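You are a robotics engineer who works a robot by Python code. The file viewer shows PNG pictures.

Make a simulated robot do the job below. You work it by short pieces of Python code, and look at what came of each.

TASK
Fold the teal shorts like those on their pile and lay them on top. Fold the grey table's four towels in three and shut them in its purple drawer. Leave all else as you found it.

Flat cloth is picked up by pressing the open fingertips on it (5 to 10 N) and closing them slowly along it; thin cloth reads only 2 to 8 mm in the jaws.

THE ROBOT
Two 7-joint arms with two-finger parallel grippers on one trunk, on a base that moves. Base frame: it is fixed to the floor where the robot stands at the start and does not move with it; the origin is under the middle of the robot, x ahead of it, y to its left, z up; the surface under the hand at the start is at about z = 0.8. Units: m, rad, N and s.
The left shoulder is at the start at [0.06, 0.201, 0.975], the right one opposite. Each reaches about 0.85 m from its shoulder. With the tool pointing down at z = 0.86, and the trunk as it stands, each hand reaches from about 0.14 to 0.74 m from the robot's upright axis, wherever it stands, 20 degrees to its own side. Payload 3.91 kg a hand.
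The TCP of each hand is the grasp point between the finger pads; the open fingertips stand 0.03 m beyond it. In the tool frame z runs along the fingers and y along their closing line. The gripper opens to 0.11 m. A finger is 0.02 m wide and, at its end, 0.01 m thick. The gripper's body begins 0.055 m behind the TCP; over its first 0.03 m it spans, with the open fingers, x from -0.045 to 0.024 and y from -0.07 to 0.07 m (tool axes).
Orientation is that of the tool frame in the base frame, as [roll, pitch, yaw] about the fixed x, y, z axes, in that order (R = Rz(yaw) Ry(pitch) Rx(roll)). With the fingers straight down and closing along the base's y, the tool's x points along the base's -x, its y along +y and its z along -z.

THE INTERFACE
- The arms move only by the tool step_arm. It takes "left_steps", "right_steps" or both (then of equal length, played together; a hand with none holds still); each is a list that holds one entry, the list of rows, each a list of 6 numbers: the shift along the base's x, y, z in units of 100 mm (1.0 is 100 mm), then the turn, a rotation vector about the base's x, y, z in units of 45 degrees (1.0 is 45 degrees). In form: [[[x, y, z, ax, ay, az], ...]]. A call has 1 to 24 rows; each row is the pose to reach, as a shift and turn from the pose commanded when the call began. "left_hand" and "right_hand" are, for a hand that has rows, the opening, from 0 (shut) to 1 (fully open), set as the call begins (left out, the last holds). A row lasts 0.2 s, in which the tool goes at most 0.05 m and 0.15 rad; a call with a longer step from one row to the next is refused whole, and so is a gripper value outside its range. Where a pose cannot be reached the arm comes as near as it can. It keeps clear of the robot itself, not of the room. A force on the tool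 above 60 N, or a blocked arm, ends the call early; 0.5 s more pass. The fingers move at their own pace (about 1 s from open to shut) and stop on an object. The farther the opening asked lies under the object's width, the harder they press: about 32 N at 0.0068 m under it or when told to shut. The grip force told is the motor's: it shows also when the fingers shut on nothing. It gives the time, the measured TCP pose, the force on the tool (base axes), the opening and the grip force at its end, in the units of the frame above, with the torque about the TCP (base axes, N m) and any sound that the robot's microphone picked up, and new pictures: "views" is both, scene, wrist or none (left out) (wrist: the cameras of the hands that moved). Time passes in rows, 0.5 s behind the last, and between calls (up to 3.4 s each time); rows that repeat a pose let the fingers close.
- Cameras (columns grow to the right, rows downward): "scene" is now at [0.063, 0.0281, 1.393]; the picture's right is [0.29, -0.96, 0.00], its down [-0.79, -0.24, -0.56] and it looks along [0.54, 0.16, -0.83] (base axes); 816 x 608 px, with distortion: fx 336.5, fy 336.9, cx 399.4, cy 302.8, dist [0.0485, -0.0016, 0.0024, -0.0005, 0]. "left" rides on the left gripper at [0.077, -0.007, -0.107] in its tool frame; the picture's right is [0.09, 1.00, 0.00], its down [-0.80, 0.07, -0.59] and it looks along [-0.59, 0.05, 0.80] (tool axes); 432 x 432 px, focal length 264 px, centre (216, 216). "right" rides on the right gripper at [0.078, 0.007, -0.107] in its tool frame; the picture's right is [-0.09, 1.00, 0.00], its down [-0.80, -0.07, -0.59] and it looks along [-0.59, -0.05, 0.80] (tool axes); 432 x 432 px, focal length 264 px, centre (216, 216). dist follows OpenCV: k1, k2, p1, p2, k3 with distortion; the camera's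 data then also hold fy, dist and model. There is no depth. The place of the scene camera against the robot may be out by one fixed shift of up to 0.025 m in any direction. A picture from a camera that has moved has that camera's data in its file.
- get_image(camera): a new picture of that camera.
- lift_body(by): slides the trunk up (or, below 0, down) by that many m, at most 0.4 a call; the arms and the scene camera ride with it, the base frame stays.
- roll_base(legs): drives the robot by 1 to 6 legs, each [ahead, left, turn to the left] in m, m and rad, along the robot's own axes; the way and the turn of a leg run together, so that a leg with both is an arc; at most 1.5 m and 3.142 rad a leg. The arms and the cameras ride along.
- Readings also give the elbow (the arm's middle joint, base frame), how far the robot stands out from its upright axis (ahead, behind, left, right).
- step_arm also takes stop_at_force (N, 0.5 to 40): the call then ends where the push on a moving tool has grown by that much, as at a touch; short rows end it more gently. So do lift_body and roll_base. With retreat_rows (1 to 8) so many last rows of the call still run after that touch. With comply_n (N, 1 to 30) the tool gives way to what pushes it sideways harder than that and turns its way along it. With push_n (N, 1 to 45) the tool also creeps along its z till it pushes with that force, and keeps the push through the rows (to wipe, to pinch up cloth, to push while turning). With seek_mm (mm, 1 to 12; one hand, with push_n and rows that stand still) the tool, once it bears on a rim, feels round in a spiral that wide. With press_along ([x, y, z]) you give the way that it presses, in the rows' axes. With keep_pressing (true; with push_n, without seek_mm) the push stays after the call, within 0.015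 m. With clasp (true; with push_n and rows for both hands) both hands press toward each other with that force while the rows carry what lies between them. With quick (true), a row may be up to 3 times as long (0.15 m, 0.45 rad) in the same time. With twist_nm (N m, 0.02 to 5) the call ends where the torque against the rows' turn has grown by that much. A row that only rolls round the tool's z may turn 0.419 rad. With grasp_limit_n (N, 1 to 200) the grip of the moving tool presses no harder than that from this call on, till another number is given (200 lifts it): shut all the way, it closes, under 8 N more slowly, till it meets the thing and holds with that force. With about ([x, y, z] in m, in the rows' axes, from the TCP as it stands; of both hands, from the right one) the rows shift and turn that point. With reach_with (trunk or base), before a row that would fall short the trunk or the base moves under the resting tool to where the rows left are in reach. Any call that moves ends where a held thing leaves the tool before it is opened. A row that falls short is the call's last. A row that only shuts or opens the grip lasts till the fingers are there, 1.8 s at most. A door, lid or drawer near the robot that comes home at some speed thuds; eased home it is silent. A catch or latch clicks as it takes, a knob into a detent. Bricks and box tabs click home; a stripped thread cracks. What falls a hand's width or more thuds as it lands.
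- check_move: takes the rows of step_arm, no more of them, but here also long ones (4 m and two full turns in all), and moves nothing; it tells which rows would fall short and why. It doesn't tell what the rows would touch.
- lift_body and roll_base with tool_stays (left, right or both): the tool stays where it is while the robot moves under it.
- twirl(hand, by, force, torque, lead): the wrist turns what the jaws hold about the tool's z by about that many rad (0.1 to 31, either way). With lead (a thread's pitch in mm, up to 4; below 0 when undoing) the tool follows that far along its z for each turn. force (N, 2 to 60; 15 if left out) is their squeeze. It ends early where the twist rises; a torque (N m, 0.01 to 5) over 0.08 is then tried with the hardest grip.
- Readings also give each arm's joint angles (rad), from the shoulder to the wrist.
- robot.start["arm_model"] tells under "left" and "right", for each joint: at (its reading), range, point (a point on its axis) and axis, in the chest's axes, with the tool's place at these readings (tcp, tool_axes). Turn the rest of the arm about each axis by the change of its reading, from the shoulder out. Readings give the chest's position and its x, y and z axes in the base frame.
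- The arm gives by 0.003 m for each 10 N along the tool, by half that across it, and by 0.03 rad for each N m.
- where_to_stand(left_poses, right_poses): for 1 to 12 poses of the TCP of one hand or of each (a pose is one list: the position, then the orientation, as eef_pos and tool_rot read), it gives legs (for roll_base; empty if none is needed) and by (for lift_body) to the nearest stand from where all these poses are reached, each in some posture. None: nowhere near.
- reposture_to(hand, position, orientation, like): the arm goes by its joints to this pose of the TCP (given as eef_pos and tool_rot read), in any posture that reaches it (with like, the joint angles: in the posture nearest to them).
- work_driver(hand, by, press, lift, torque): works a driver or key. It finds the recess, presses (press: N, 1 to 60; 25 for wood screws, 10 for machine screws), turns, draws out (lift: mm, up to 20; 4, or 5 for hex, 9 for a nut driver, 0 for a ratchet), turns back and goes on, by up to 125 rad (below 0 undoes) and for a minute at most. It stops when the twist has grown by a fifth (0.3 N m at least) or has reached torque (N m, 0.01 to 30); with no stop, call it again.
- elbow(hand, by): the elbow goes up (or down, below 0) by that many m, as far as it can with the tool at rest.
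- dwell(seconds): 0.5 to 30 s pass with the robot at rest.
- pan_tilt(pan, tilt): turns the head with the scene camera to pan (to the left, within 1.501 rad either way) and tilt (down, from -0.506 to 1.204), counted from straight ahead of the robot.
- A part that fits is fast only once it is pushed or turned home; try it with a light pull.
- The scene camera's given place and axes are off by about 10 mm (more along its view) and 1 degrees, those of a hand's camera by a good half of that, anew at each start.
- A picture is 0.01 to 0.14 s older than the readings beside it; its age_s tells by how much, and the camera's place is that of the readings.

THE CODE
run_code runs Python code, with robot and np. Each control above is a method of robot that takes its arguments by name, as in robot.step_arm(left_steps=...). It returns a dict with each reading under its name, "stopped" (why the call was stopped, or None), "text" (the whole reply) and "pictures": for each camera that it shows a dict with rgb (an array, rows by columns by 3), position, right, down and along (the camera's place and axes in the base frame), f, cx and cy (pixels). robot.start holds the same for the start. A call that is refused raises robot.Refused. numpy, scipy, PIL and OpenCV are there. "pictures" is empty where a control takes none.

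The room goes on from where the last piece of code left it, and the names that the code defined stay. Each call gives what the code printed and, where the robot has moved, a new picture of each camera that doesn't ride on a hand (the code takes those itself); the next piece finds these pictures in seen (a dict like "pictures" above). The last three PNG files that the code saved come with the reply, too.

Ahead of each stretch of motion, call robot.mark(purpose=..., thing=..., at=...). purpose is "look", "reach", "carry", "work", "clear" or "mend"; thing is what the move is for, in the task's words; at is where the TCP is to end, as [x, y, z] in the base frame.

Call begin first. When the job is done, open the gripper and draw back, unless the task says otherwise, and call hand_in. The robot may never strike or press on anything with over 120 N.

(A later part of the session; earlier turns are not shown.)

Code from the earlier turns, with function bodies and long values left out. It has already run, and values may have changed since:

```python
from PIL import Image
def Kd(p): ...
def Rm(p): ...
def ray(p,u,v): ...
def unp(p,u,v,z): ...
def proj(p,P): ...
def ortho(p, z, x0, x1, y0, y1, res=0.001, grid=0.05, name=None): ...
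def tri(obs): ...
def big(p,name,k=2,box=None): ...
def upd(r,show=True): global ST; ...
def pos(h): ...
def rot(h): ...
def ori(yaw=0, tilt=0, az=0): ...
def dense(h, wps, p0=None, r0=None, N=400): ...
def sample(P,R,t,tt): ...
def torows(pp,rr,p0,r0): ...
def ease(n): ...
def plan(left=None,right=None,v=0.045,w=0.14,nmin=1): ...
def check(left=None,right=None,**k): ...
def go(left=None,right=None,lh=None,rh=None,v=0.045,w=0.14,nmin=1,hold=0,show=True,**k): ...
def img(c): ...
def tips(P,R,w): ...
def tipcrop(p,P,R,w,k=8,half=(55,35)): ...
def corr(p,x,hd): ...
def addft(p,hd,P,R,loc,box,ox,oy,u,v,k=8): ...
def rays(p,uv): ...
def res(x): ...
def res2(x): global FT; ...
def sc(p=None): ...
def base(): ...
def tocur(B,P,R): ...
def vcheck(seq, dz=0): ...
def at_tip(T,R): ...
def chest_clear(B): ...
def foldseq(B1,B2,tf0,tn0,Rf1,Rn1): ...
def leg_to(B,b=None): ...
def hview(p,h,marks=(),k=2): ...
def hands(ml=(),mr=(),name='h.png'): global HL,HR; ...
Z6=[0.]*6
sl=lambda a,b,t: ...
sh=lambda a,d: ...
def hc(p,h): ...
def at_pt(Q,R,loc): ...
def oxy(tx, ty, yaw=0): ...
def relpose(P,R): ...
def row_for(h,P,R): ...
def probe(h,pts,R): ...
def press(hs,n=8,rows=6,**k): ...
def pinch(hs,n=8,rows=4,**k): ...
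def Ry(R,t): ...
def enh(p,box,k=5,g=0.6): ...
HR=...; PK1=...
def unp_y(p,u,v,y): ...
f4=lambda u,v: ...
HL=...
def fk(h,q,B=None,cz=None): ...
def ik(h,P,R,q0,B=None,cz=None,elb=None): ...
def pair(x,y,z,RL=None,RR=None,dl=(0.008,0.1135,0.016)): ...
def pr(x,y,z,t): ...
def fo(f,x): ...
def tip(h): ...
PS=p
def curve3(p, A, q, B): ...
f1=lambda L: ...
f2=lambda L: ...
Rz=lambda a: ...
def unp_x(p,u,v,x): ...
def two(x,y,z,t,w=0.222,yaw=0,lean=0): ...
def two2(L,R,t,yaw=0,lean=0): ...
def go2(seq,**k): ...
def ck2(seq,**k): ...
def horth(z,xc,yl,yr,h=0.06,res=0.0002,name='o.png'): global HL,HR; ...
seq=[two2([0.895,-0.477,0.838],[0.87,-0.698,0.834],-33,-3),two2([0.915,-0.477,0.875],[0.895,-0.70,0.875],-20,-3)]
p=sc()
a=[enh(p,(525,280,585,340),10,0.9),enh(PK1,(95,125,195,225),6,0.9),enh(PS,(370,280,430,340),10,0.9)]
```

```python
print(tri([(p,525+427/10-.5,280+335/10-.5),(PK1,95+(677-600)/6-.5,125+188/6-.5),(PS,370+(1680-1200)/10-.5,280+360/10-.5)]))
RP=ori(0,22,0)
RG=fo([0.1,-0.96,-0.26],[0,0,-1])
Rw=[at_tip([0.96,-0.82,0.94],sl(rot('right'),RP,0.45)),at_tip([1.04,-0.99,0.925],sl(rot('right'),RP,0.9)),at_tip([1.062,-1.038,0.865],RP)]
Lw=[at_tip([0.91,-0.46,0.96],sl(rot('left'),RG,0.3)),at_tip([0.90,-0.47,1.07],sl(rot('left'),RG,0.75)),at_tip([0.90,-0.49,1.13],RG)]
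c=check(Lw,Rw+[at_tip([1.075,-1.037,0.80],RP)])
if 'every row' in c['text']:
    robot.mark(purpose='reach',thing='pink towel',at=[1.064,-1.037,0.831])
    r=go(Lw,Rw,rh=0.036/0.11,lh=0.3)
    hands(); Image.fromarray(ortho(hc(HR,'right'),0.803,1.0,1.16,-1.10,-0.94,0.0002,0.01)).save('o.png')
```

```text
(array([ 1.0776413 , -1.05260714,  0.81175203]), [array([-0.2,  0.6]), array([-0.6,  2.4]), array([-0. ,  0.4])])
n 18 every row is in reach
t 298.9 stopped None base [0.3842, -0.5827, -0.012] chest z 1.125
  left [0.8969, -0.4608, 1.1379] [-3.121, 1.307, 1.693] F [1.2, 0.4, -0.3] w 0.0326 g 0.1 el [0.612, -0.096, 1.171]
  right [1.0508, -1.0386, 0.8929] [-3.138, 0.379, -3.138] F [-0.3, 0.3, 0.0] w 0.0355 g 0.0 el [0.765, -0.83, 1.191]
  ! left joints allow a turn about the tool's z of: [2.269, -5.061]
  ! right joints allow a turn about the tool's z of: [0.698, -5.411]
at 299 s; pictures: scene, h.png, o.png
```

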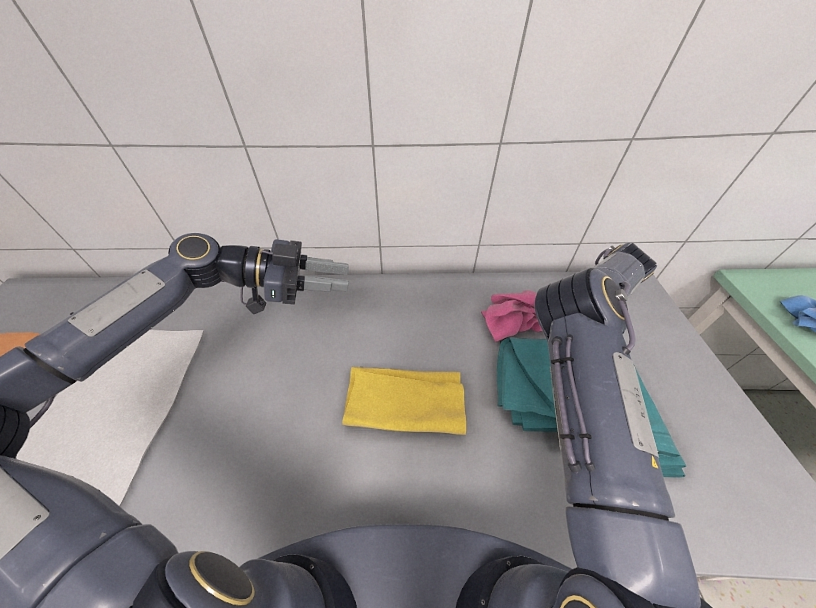

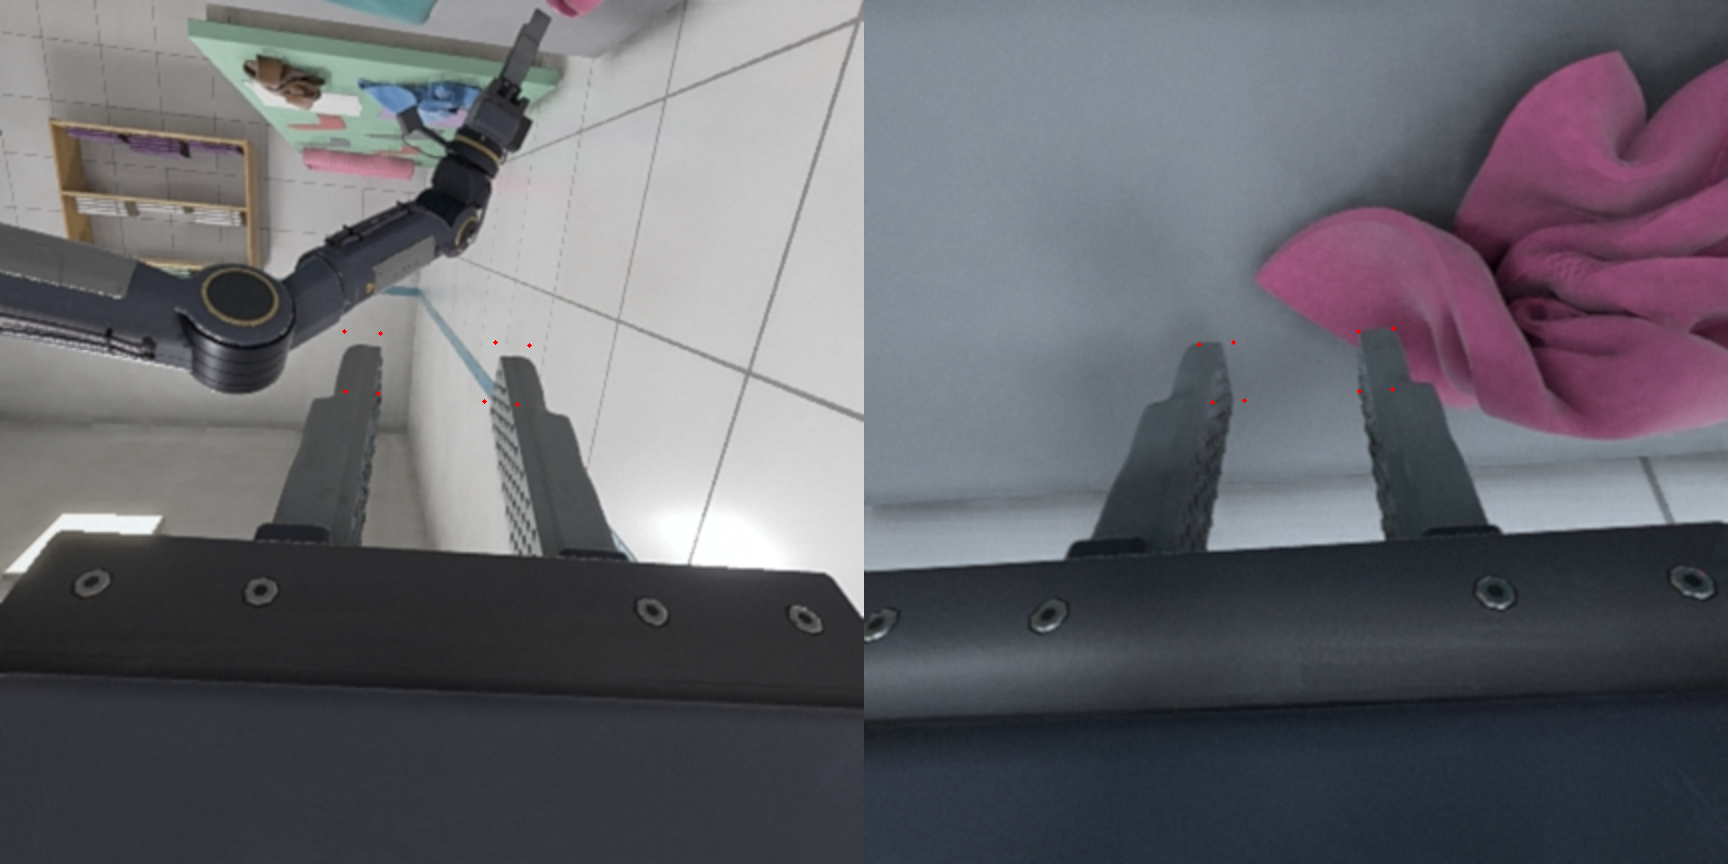

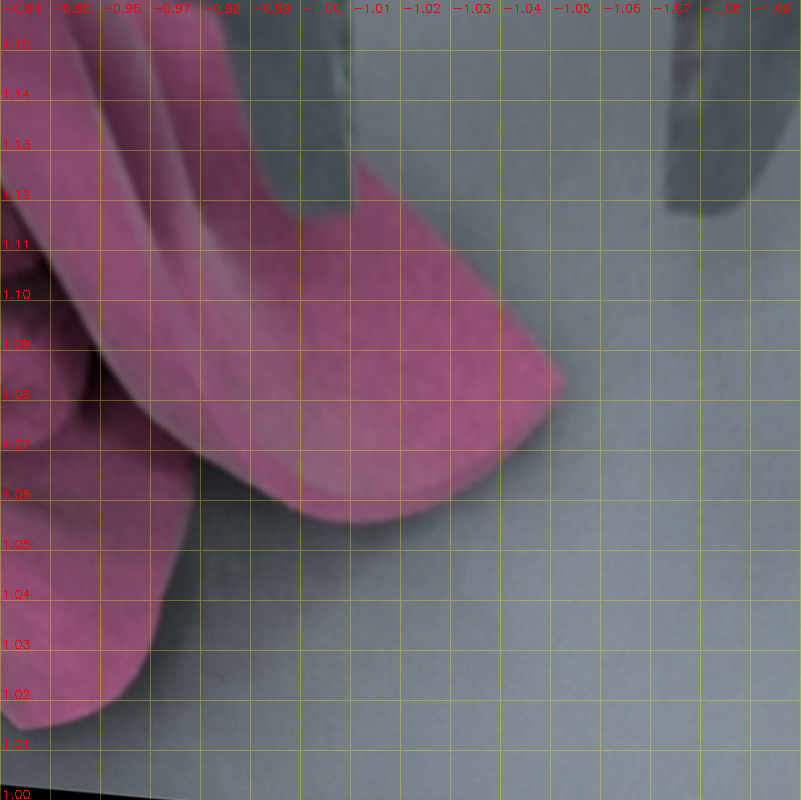

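```python
T=at_tip([1.087,-1.0385,0.812],RP)
r=go(None,[T],v=0.03,show=False)
r=press(['right'],7,4); r=pinch(['right'],7,2); hands()
```

```text
t 300.8 stopped None base [0.3842, -0.5827, -0.012] chest z 1.1251
  left [0.8965, -0.4603, 1.1378] [-3.123, 1.307, 1.691] F [1.2, 0.2, -0.8] w 0.0326 g 0.1 el [0.612, -0.096, 1.171]
  right [1.0761, -1.0381, 0.8342] [-3.138, 0.391, -3.138] F [-2.1, 0.1, 7.1] w 0.0355 g 0.0 el [0.768, -0.854, 1.132]
  ! right joints allow a turn about the tool's z of: [0.698, -5.411]
t 302.5 stopped None base [0.3842, -0.5827, -0.012] chest z 1.1249
  left [0.8967, -0.4605, 1.138] [-3.121, 1.307, 1.693] F [1.7, -0.1, -0.6] w 0.0326 g 0.1 el [0.612, -0.097, 1.171]
  right [1.0768, -1.0378, 0.8342] [3.138, 0.394, 3.136] F [0.3, 1.0, 7.6] w 0.0026 g 27.2 el [0.768, -0.854, 1.132]
  ! right joints allow a turn about the tool's z of: [0.698, -5.411]
at 303 s; pictures: scene, h.png
```

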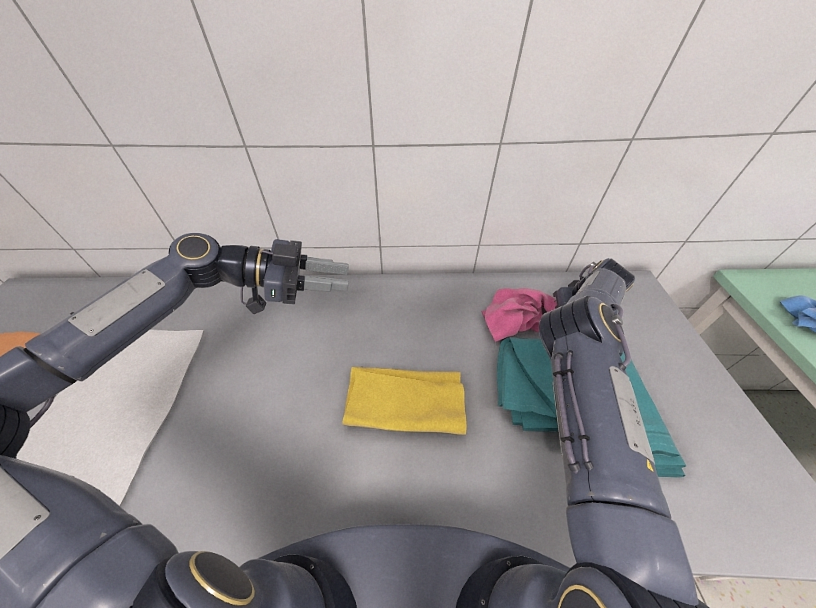

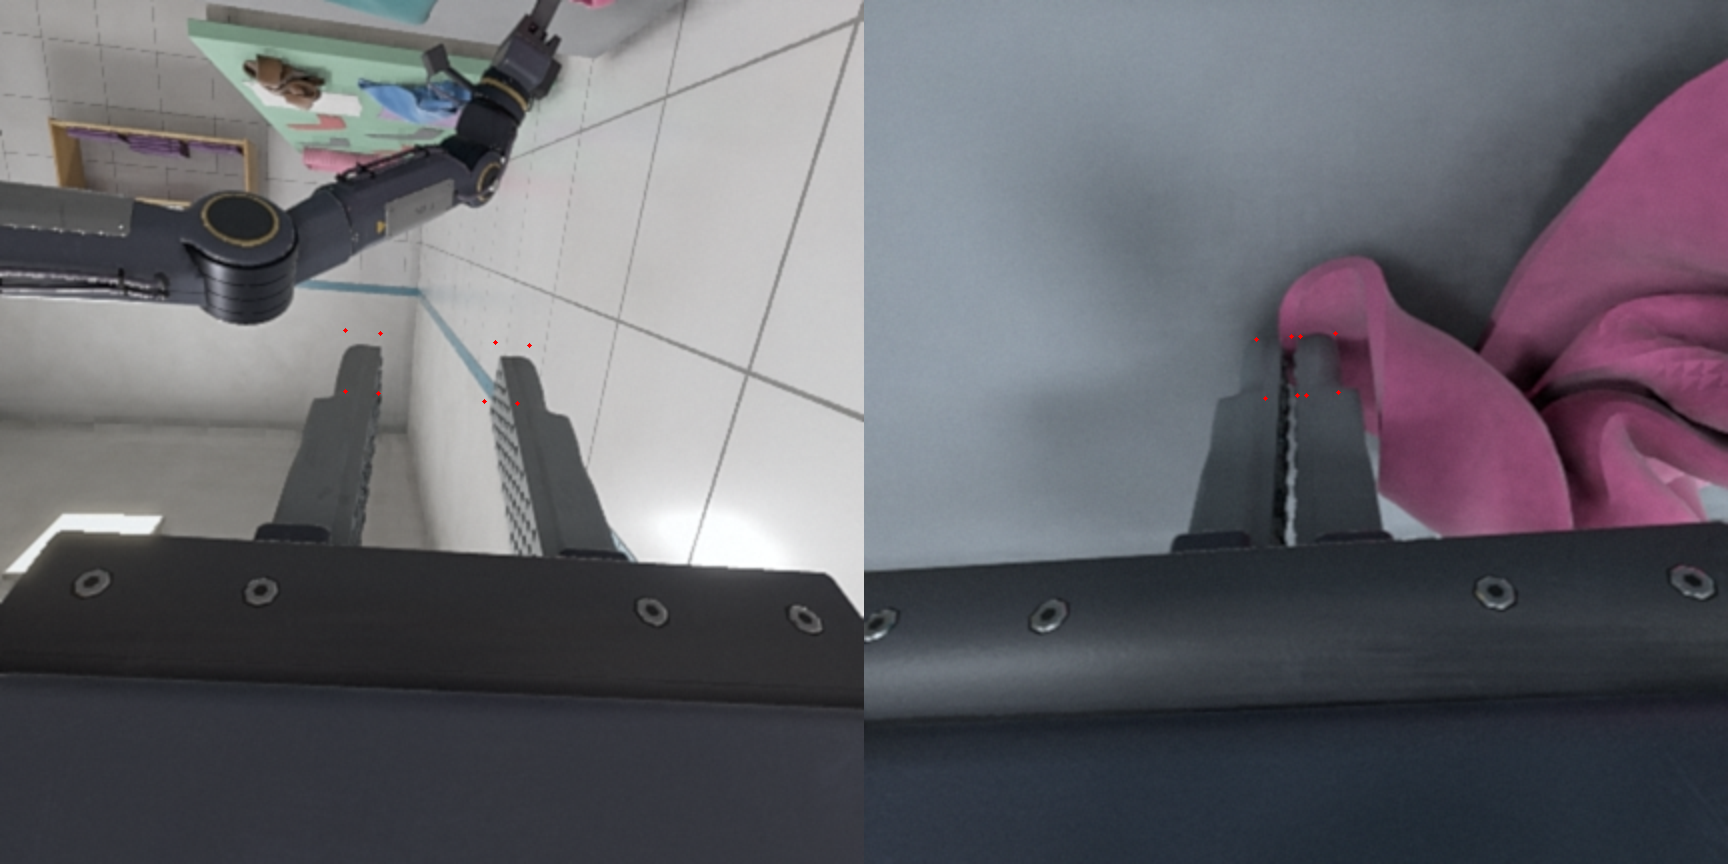

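```python
RHp=Ry(oxy(0,15,90),58)
Rw=[at_tip([1.088,-1.02,0.90],RP),at_tip([1.09,-0.97,1.08],sl(RP,RHp,0.35)),at_tip([1.08,-0.93,1.26],sl(RP,RHp,0.7)),at_tip([1.05,-0.84,1.355],sl(RP,RHp,0.9)),at_tip([0.97,-0.70,1.36],RHp)]
c=check(None,Rw)
if 'every row' in c['text']:
    robot.mark(purpose='work',thing='pink towel',at=[float(x) for x in Rw[-1][0]])
    r=go(None,Rw)
    p=sc(); hands()
```

```text
n 22 every row is in reach
t 307.4 stopped None base [0.3842, -0.5827, -0.012] chest z 1.1252
  left [0.8969, -0.4601, 1.138] [-3.119, 1.307, 1.693] F [1.4, 0.1, -0.9] w 0.0326 g 0.1 el [0.613, -0.097, 1.171]
  right [0.9441, -0.7072, 1.3716] [-2.114, 0.131, -1.354] F [-0.2, 0.2, -1.7] w 0.0026 g 26.9 el [0.468, -0.702, 1.451]
  ! right joints allow a turn about the tool's z of: [2.094, -4.363]
at 309 s; pictures: scene, h.png
```

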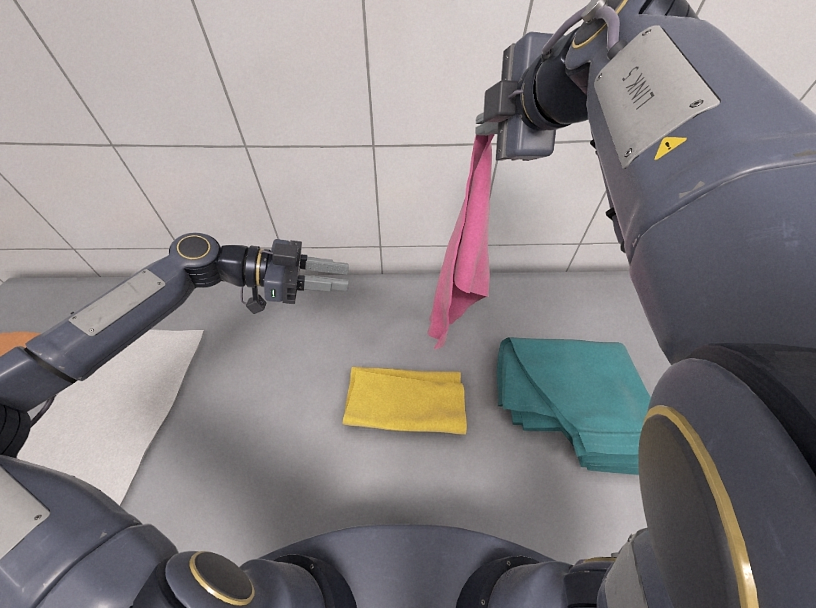

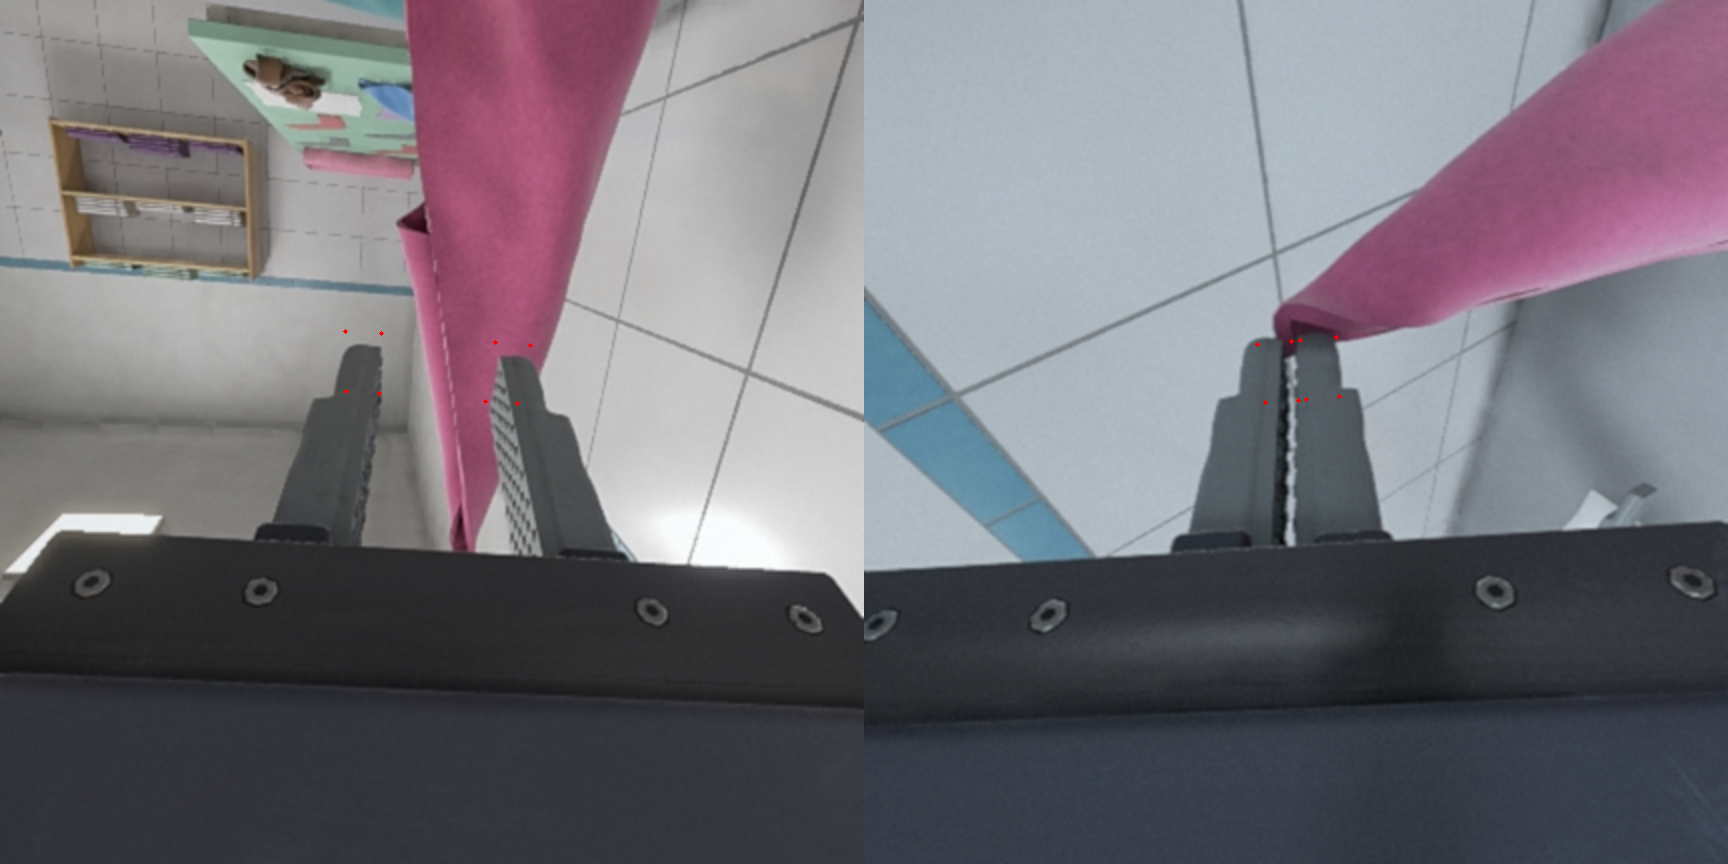

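```python
p=sc(); hands(); q=hc(HL,'left')
Image.fromarray(np.hstack([enh(p,(405,110,525,360),5,0.9),enh(q,(170,0,345,280),1250/280+1e-6,0.9)[:1250]])).save('s2.png')
for u,v in[(454,284),(470,293),(488,295),(428,335),(438,349)]: print((u,v),unp_x(p,u,v,0.95).round(3))
```

```text
(454, 284) [ 0.95  -0.693  1.062]
(470, 293) [ 0.95  -0.73   1.034]
(488, 295) [ 0.95  -0.769  1.028]
(428, 335) [ 0.95  -0.649  0.887]
(438, 349) [ 0.95  -0.677  0.826]
at 313 s; pictures: h.png, s2.png
```

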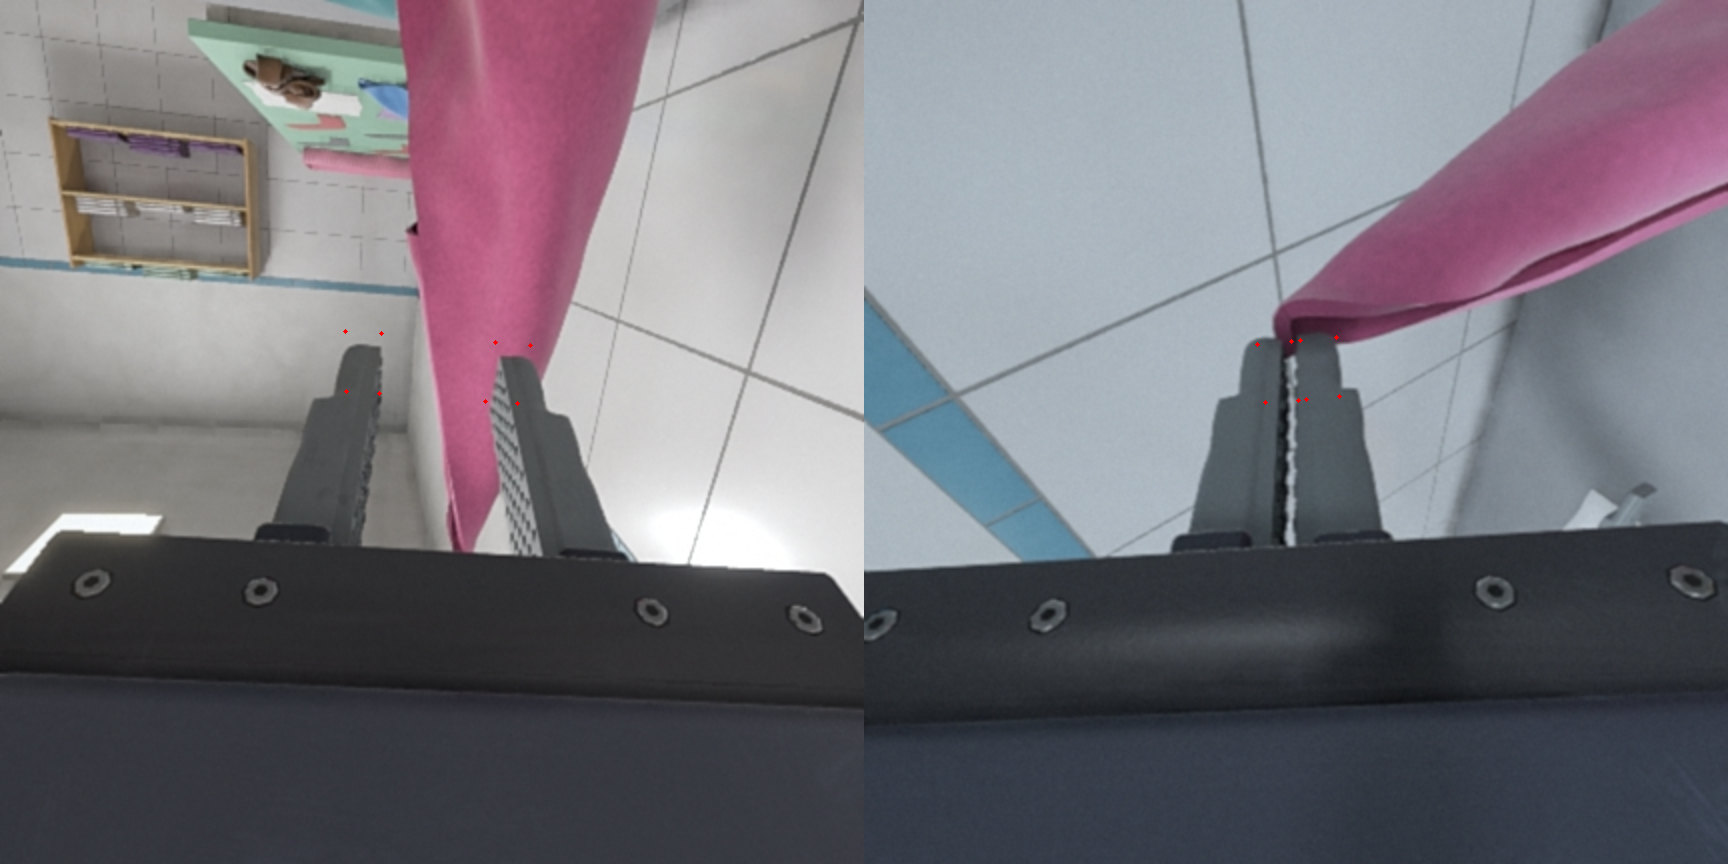

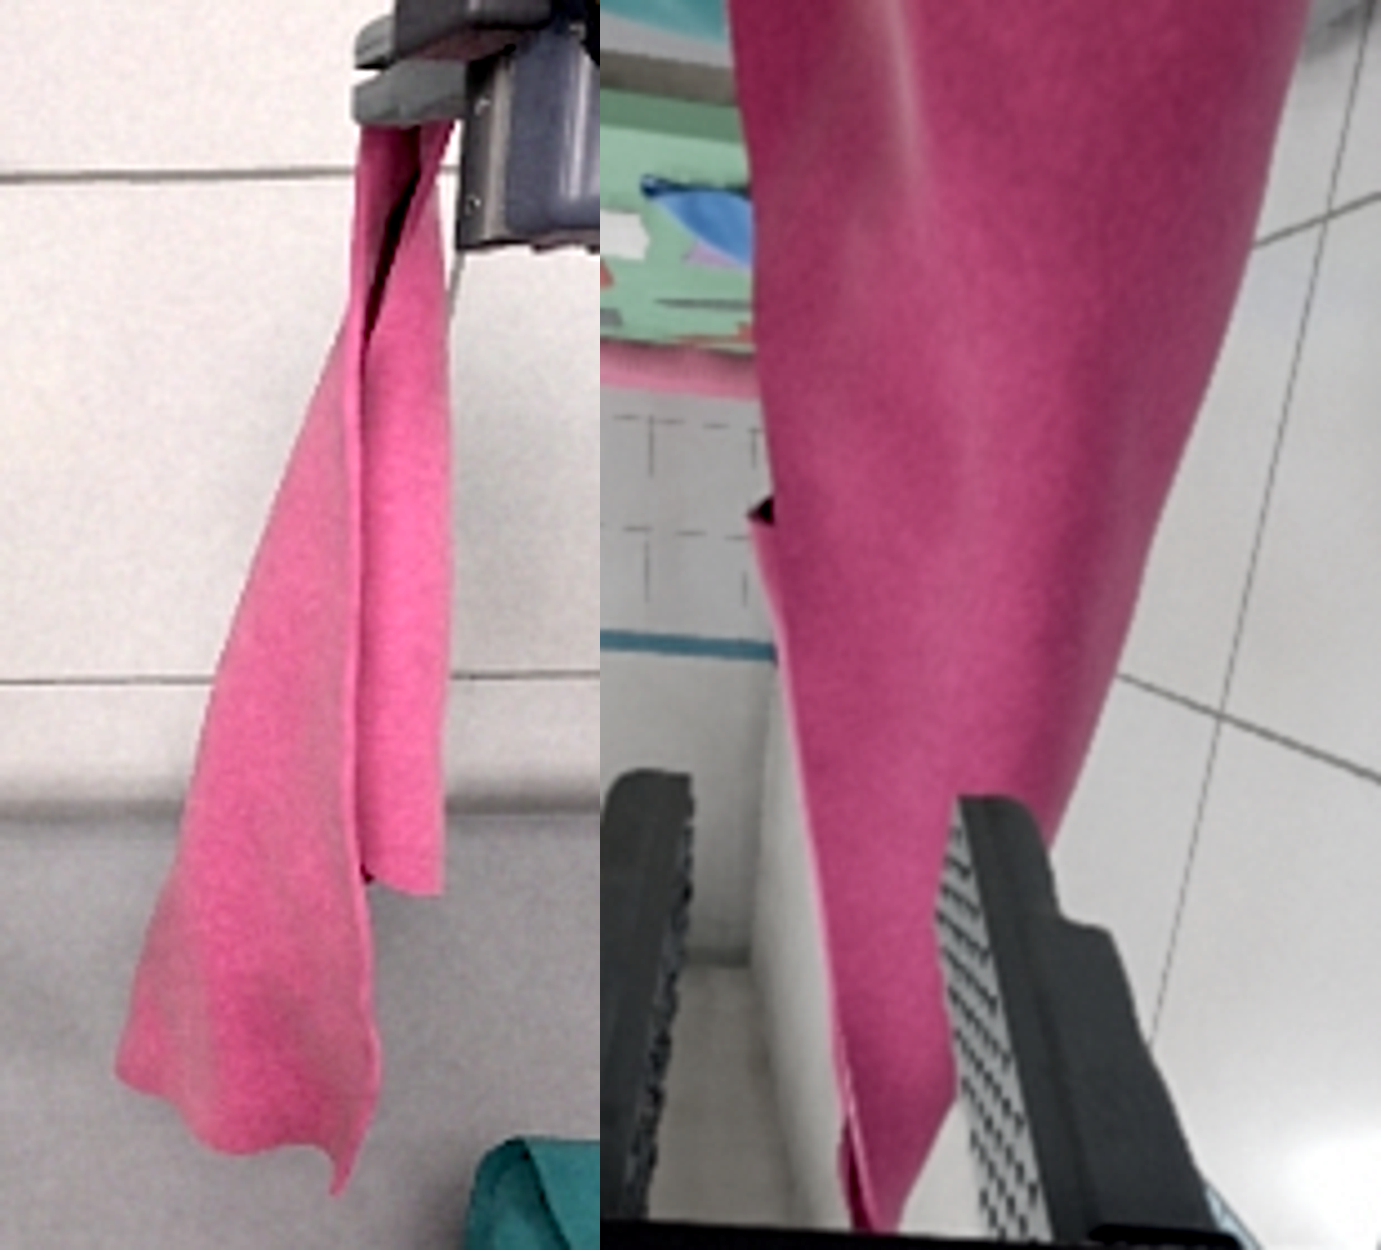

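```python
p=sc(); hands(); q=hc(HL,'left')
Image.fromarray(np.hstack([enh(p,(405,110,525,360),5,0.9),enh(p,(415,260,505,360),12.5,0.9)])).save('s2.png')
```

```text
at 318 s; pictures: h.png, s2.png
```

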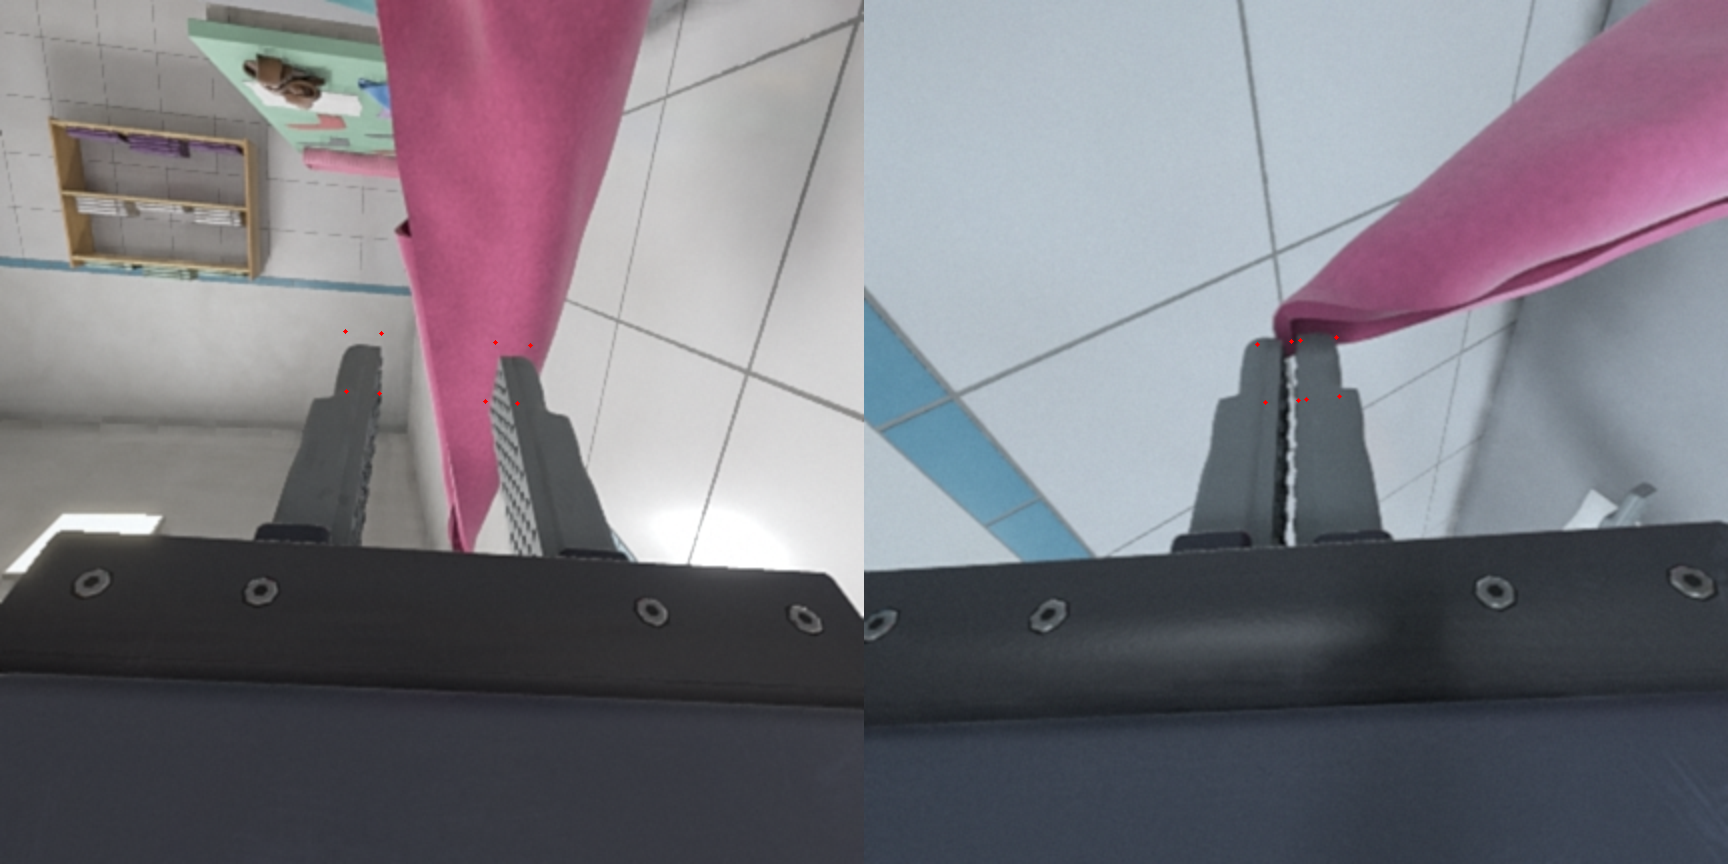

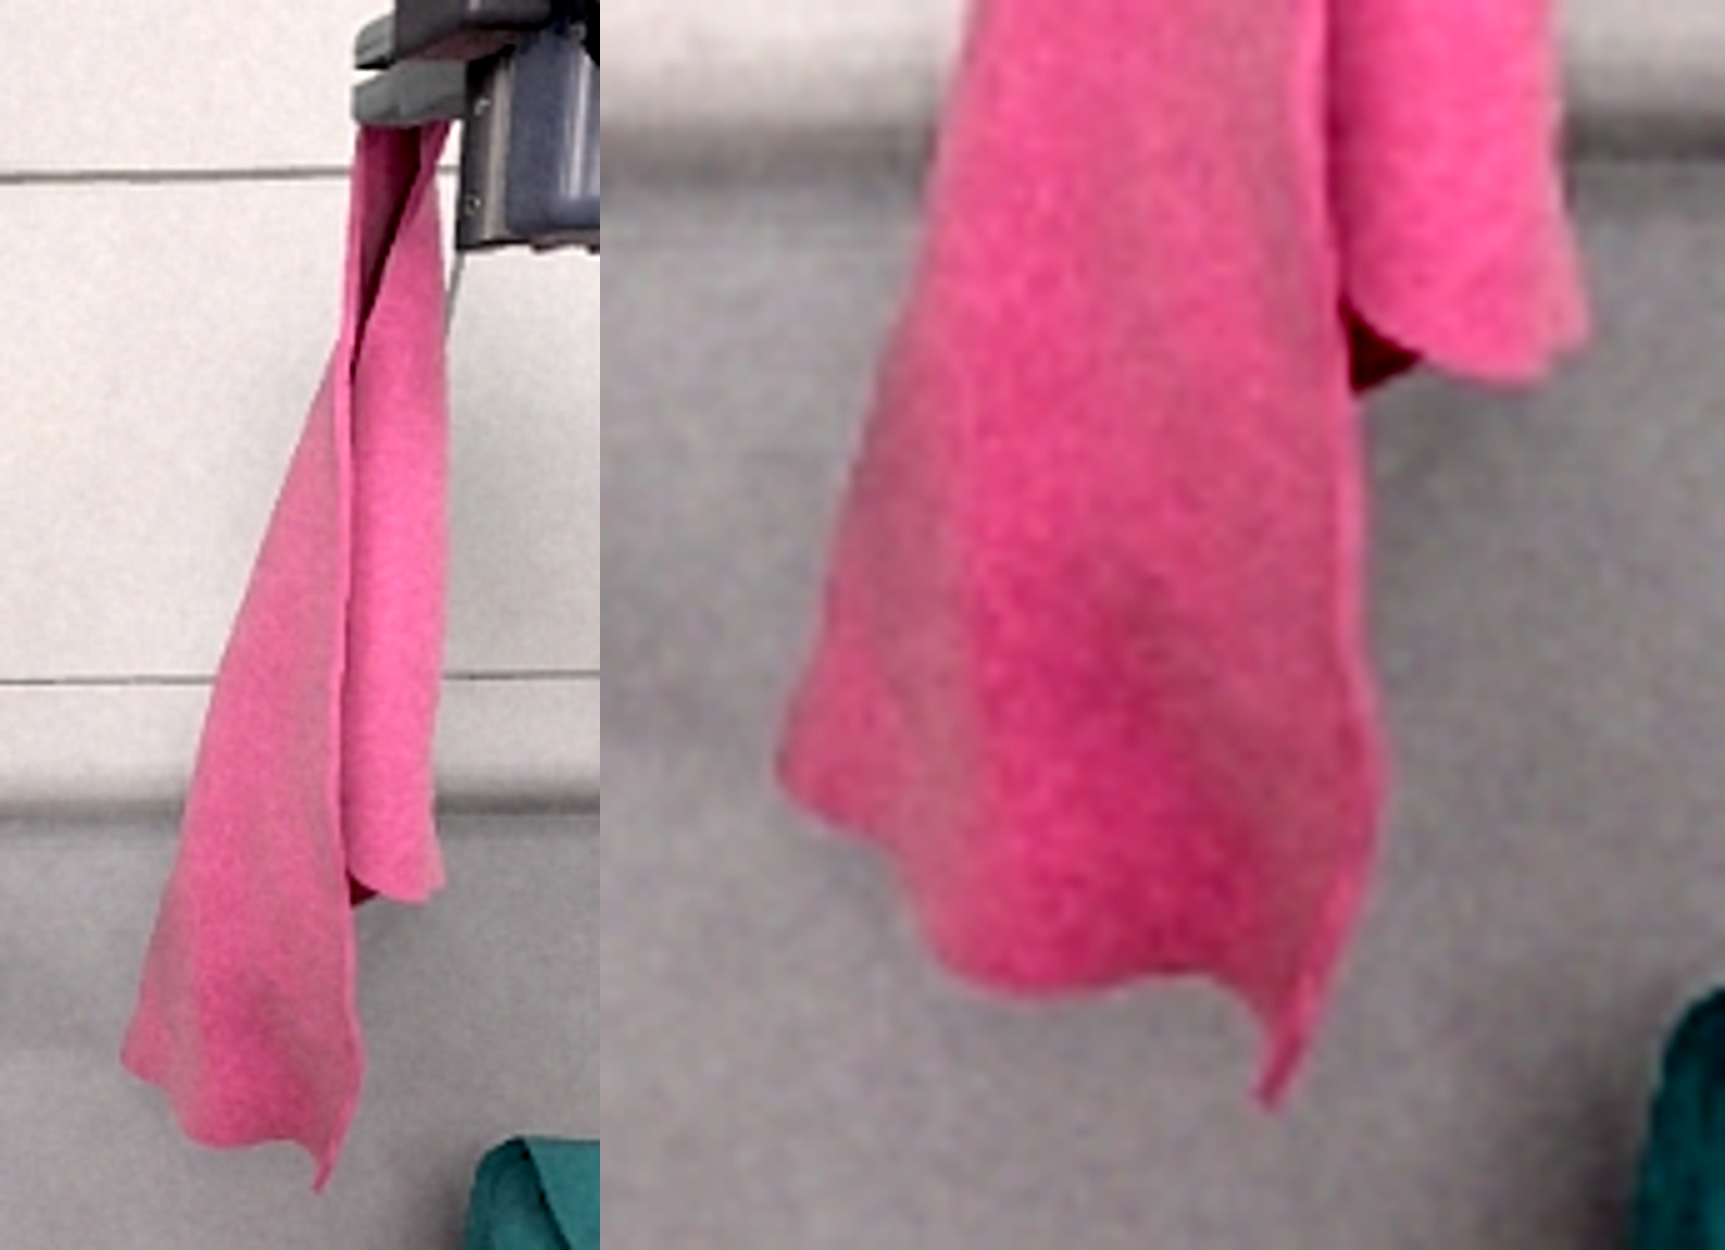

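```python
G=tip('right'); r_=ray(p,468.5,347.5); r_/=np.linalg.norm(r_); o_=np.array(p['position'])
for t in np.arange(0.72,0.86,0.02):
    P=o_+t*r_; print(round(t,2),P.round(3),np.linalg.norm(P-G).round(3))
for az in(-20,-35,-50):
    RG=fo(Rz(az).apply([0.95,0,-0.31]),[0,0,-1]); f=RG.apply([0,0,1]); T=np.array([0.91,-0.735,0.97])
    check([at_tip([0.85,-0.55,1.05],sl(rot('left'),RG,0.6)),at_tip(T-0.09*f,RG),at_tip(T,RG)],None)
```

```text
0.72 [ 0.856 -0.722  0.969] 0.404
0.74 [ 0.868 -0.726  0.953] 0.417
0.76 [ 0.879 -0.73   0.937] 0.43
0.78 [ 0.89  -0.734  0.921] 0.444
0.8 [ 0.901 -0.738  0.904] 0.459
0.82 [ 0.912 -0.742  0.888] 0.473
0.84 [ 0.923 -0.745  0.872] 0.489
0.86 [ 0.934 -0.749  0.856] 0.504
n 15 every row is in reach
n 12 every row is in reach
n 10 every row is in reach
at 318 s; pictures: scene
```

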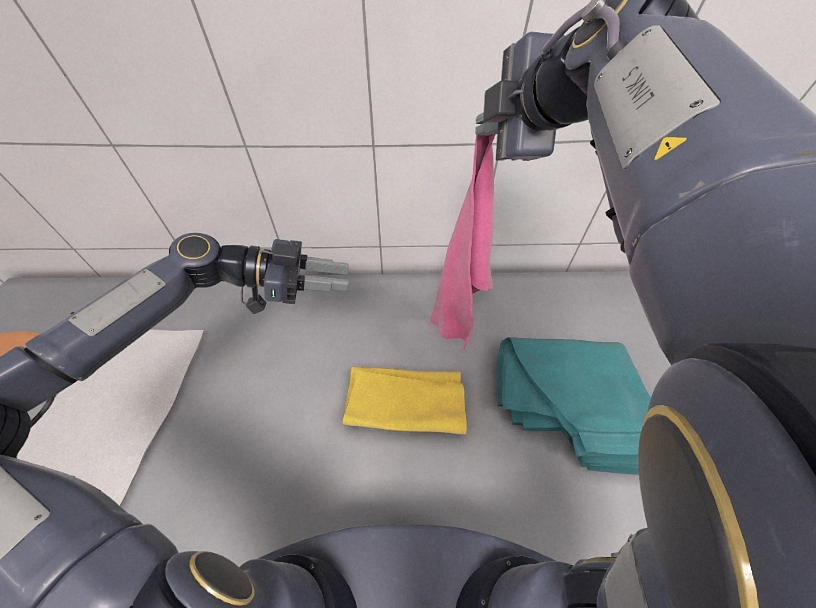

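```python
RG=fo(Rz(-28).apply([0.95,0,-0.31]),[0,0,-1]); f=RG.apply([0,0,1]); T=np.array([0.895,-0.728,0.955])
Lw=[at_tip([0.835,-0.57,1.05],sl(rot('left'),RG,0.6)),at_tip(T-0.095*f,RG)]
c=check(Lw+[at_tip(T,RG)],None)
if 'every row' in c['text']:
    robot.mark(purpose='reach',thing='pink towel',at=[float(x) for x in at_tip(T,RG)[0]])
    r=go(Lw,None,lh=0.4)
    p=sc(); hands()
```

```text
n 13 every row is in reach
t 319.9 stopped None base [0.3842, -0.5827, -0.012] chest z 1.1259
  left [0.7894, -0.6728, 0.9938] [3.126, 1.257, 2.644] F [0.6, 0.0, -1.8] w 0.0435 g 0.0 el [0.771, -0.343, 1.183]
  right [0.9441, -0.7084, 1.3712] [-2.114, 0.133, -1.354] F [-0.1, 0.2, -1.4] w 0.0026 g 27.1 el [0.467, -0.702, 1.452]
  ! left joints allow a turn about the tool's z of: [3.142, -4.887]
at 320 s; pictures: scene, h.png
```

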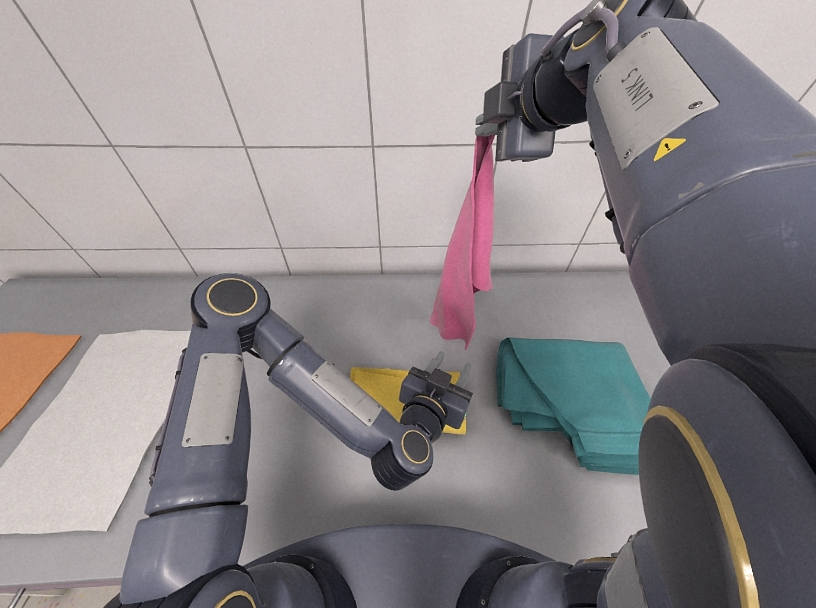

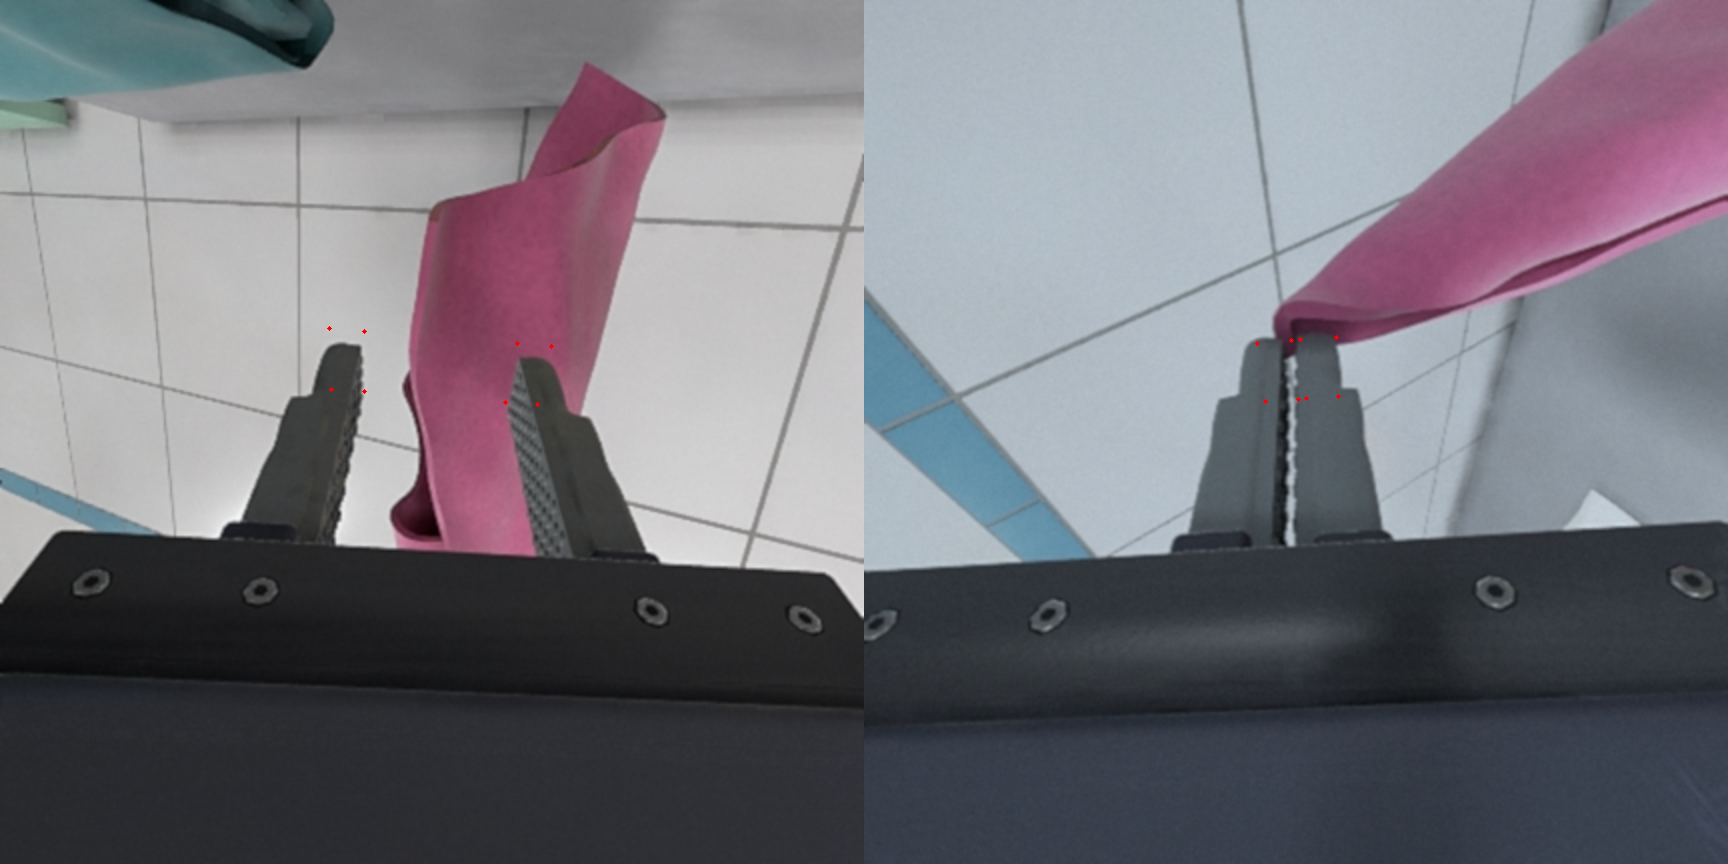

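```python
p=sc(); hands(); q=hc(HL,'left')
Image.fromarray(np.hstack([enh(p,(420,280,500,360),10,0.9),enh(q,(180,30,340,190),5,0.9)])).save('s2.png')
```

```text
at 320 s; pictures: h.png, s2.png
```

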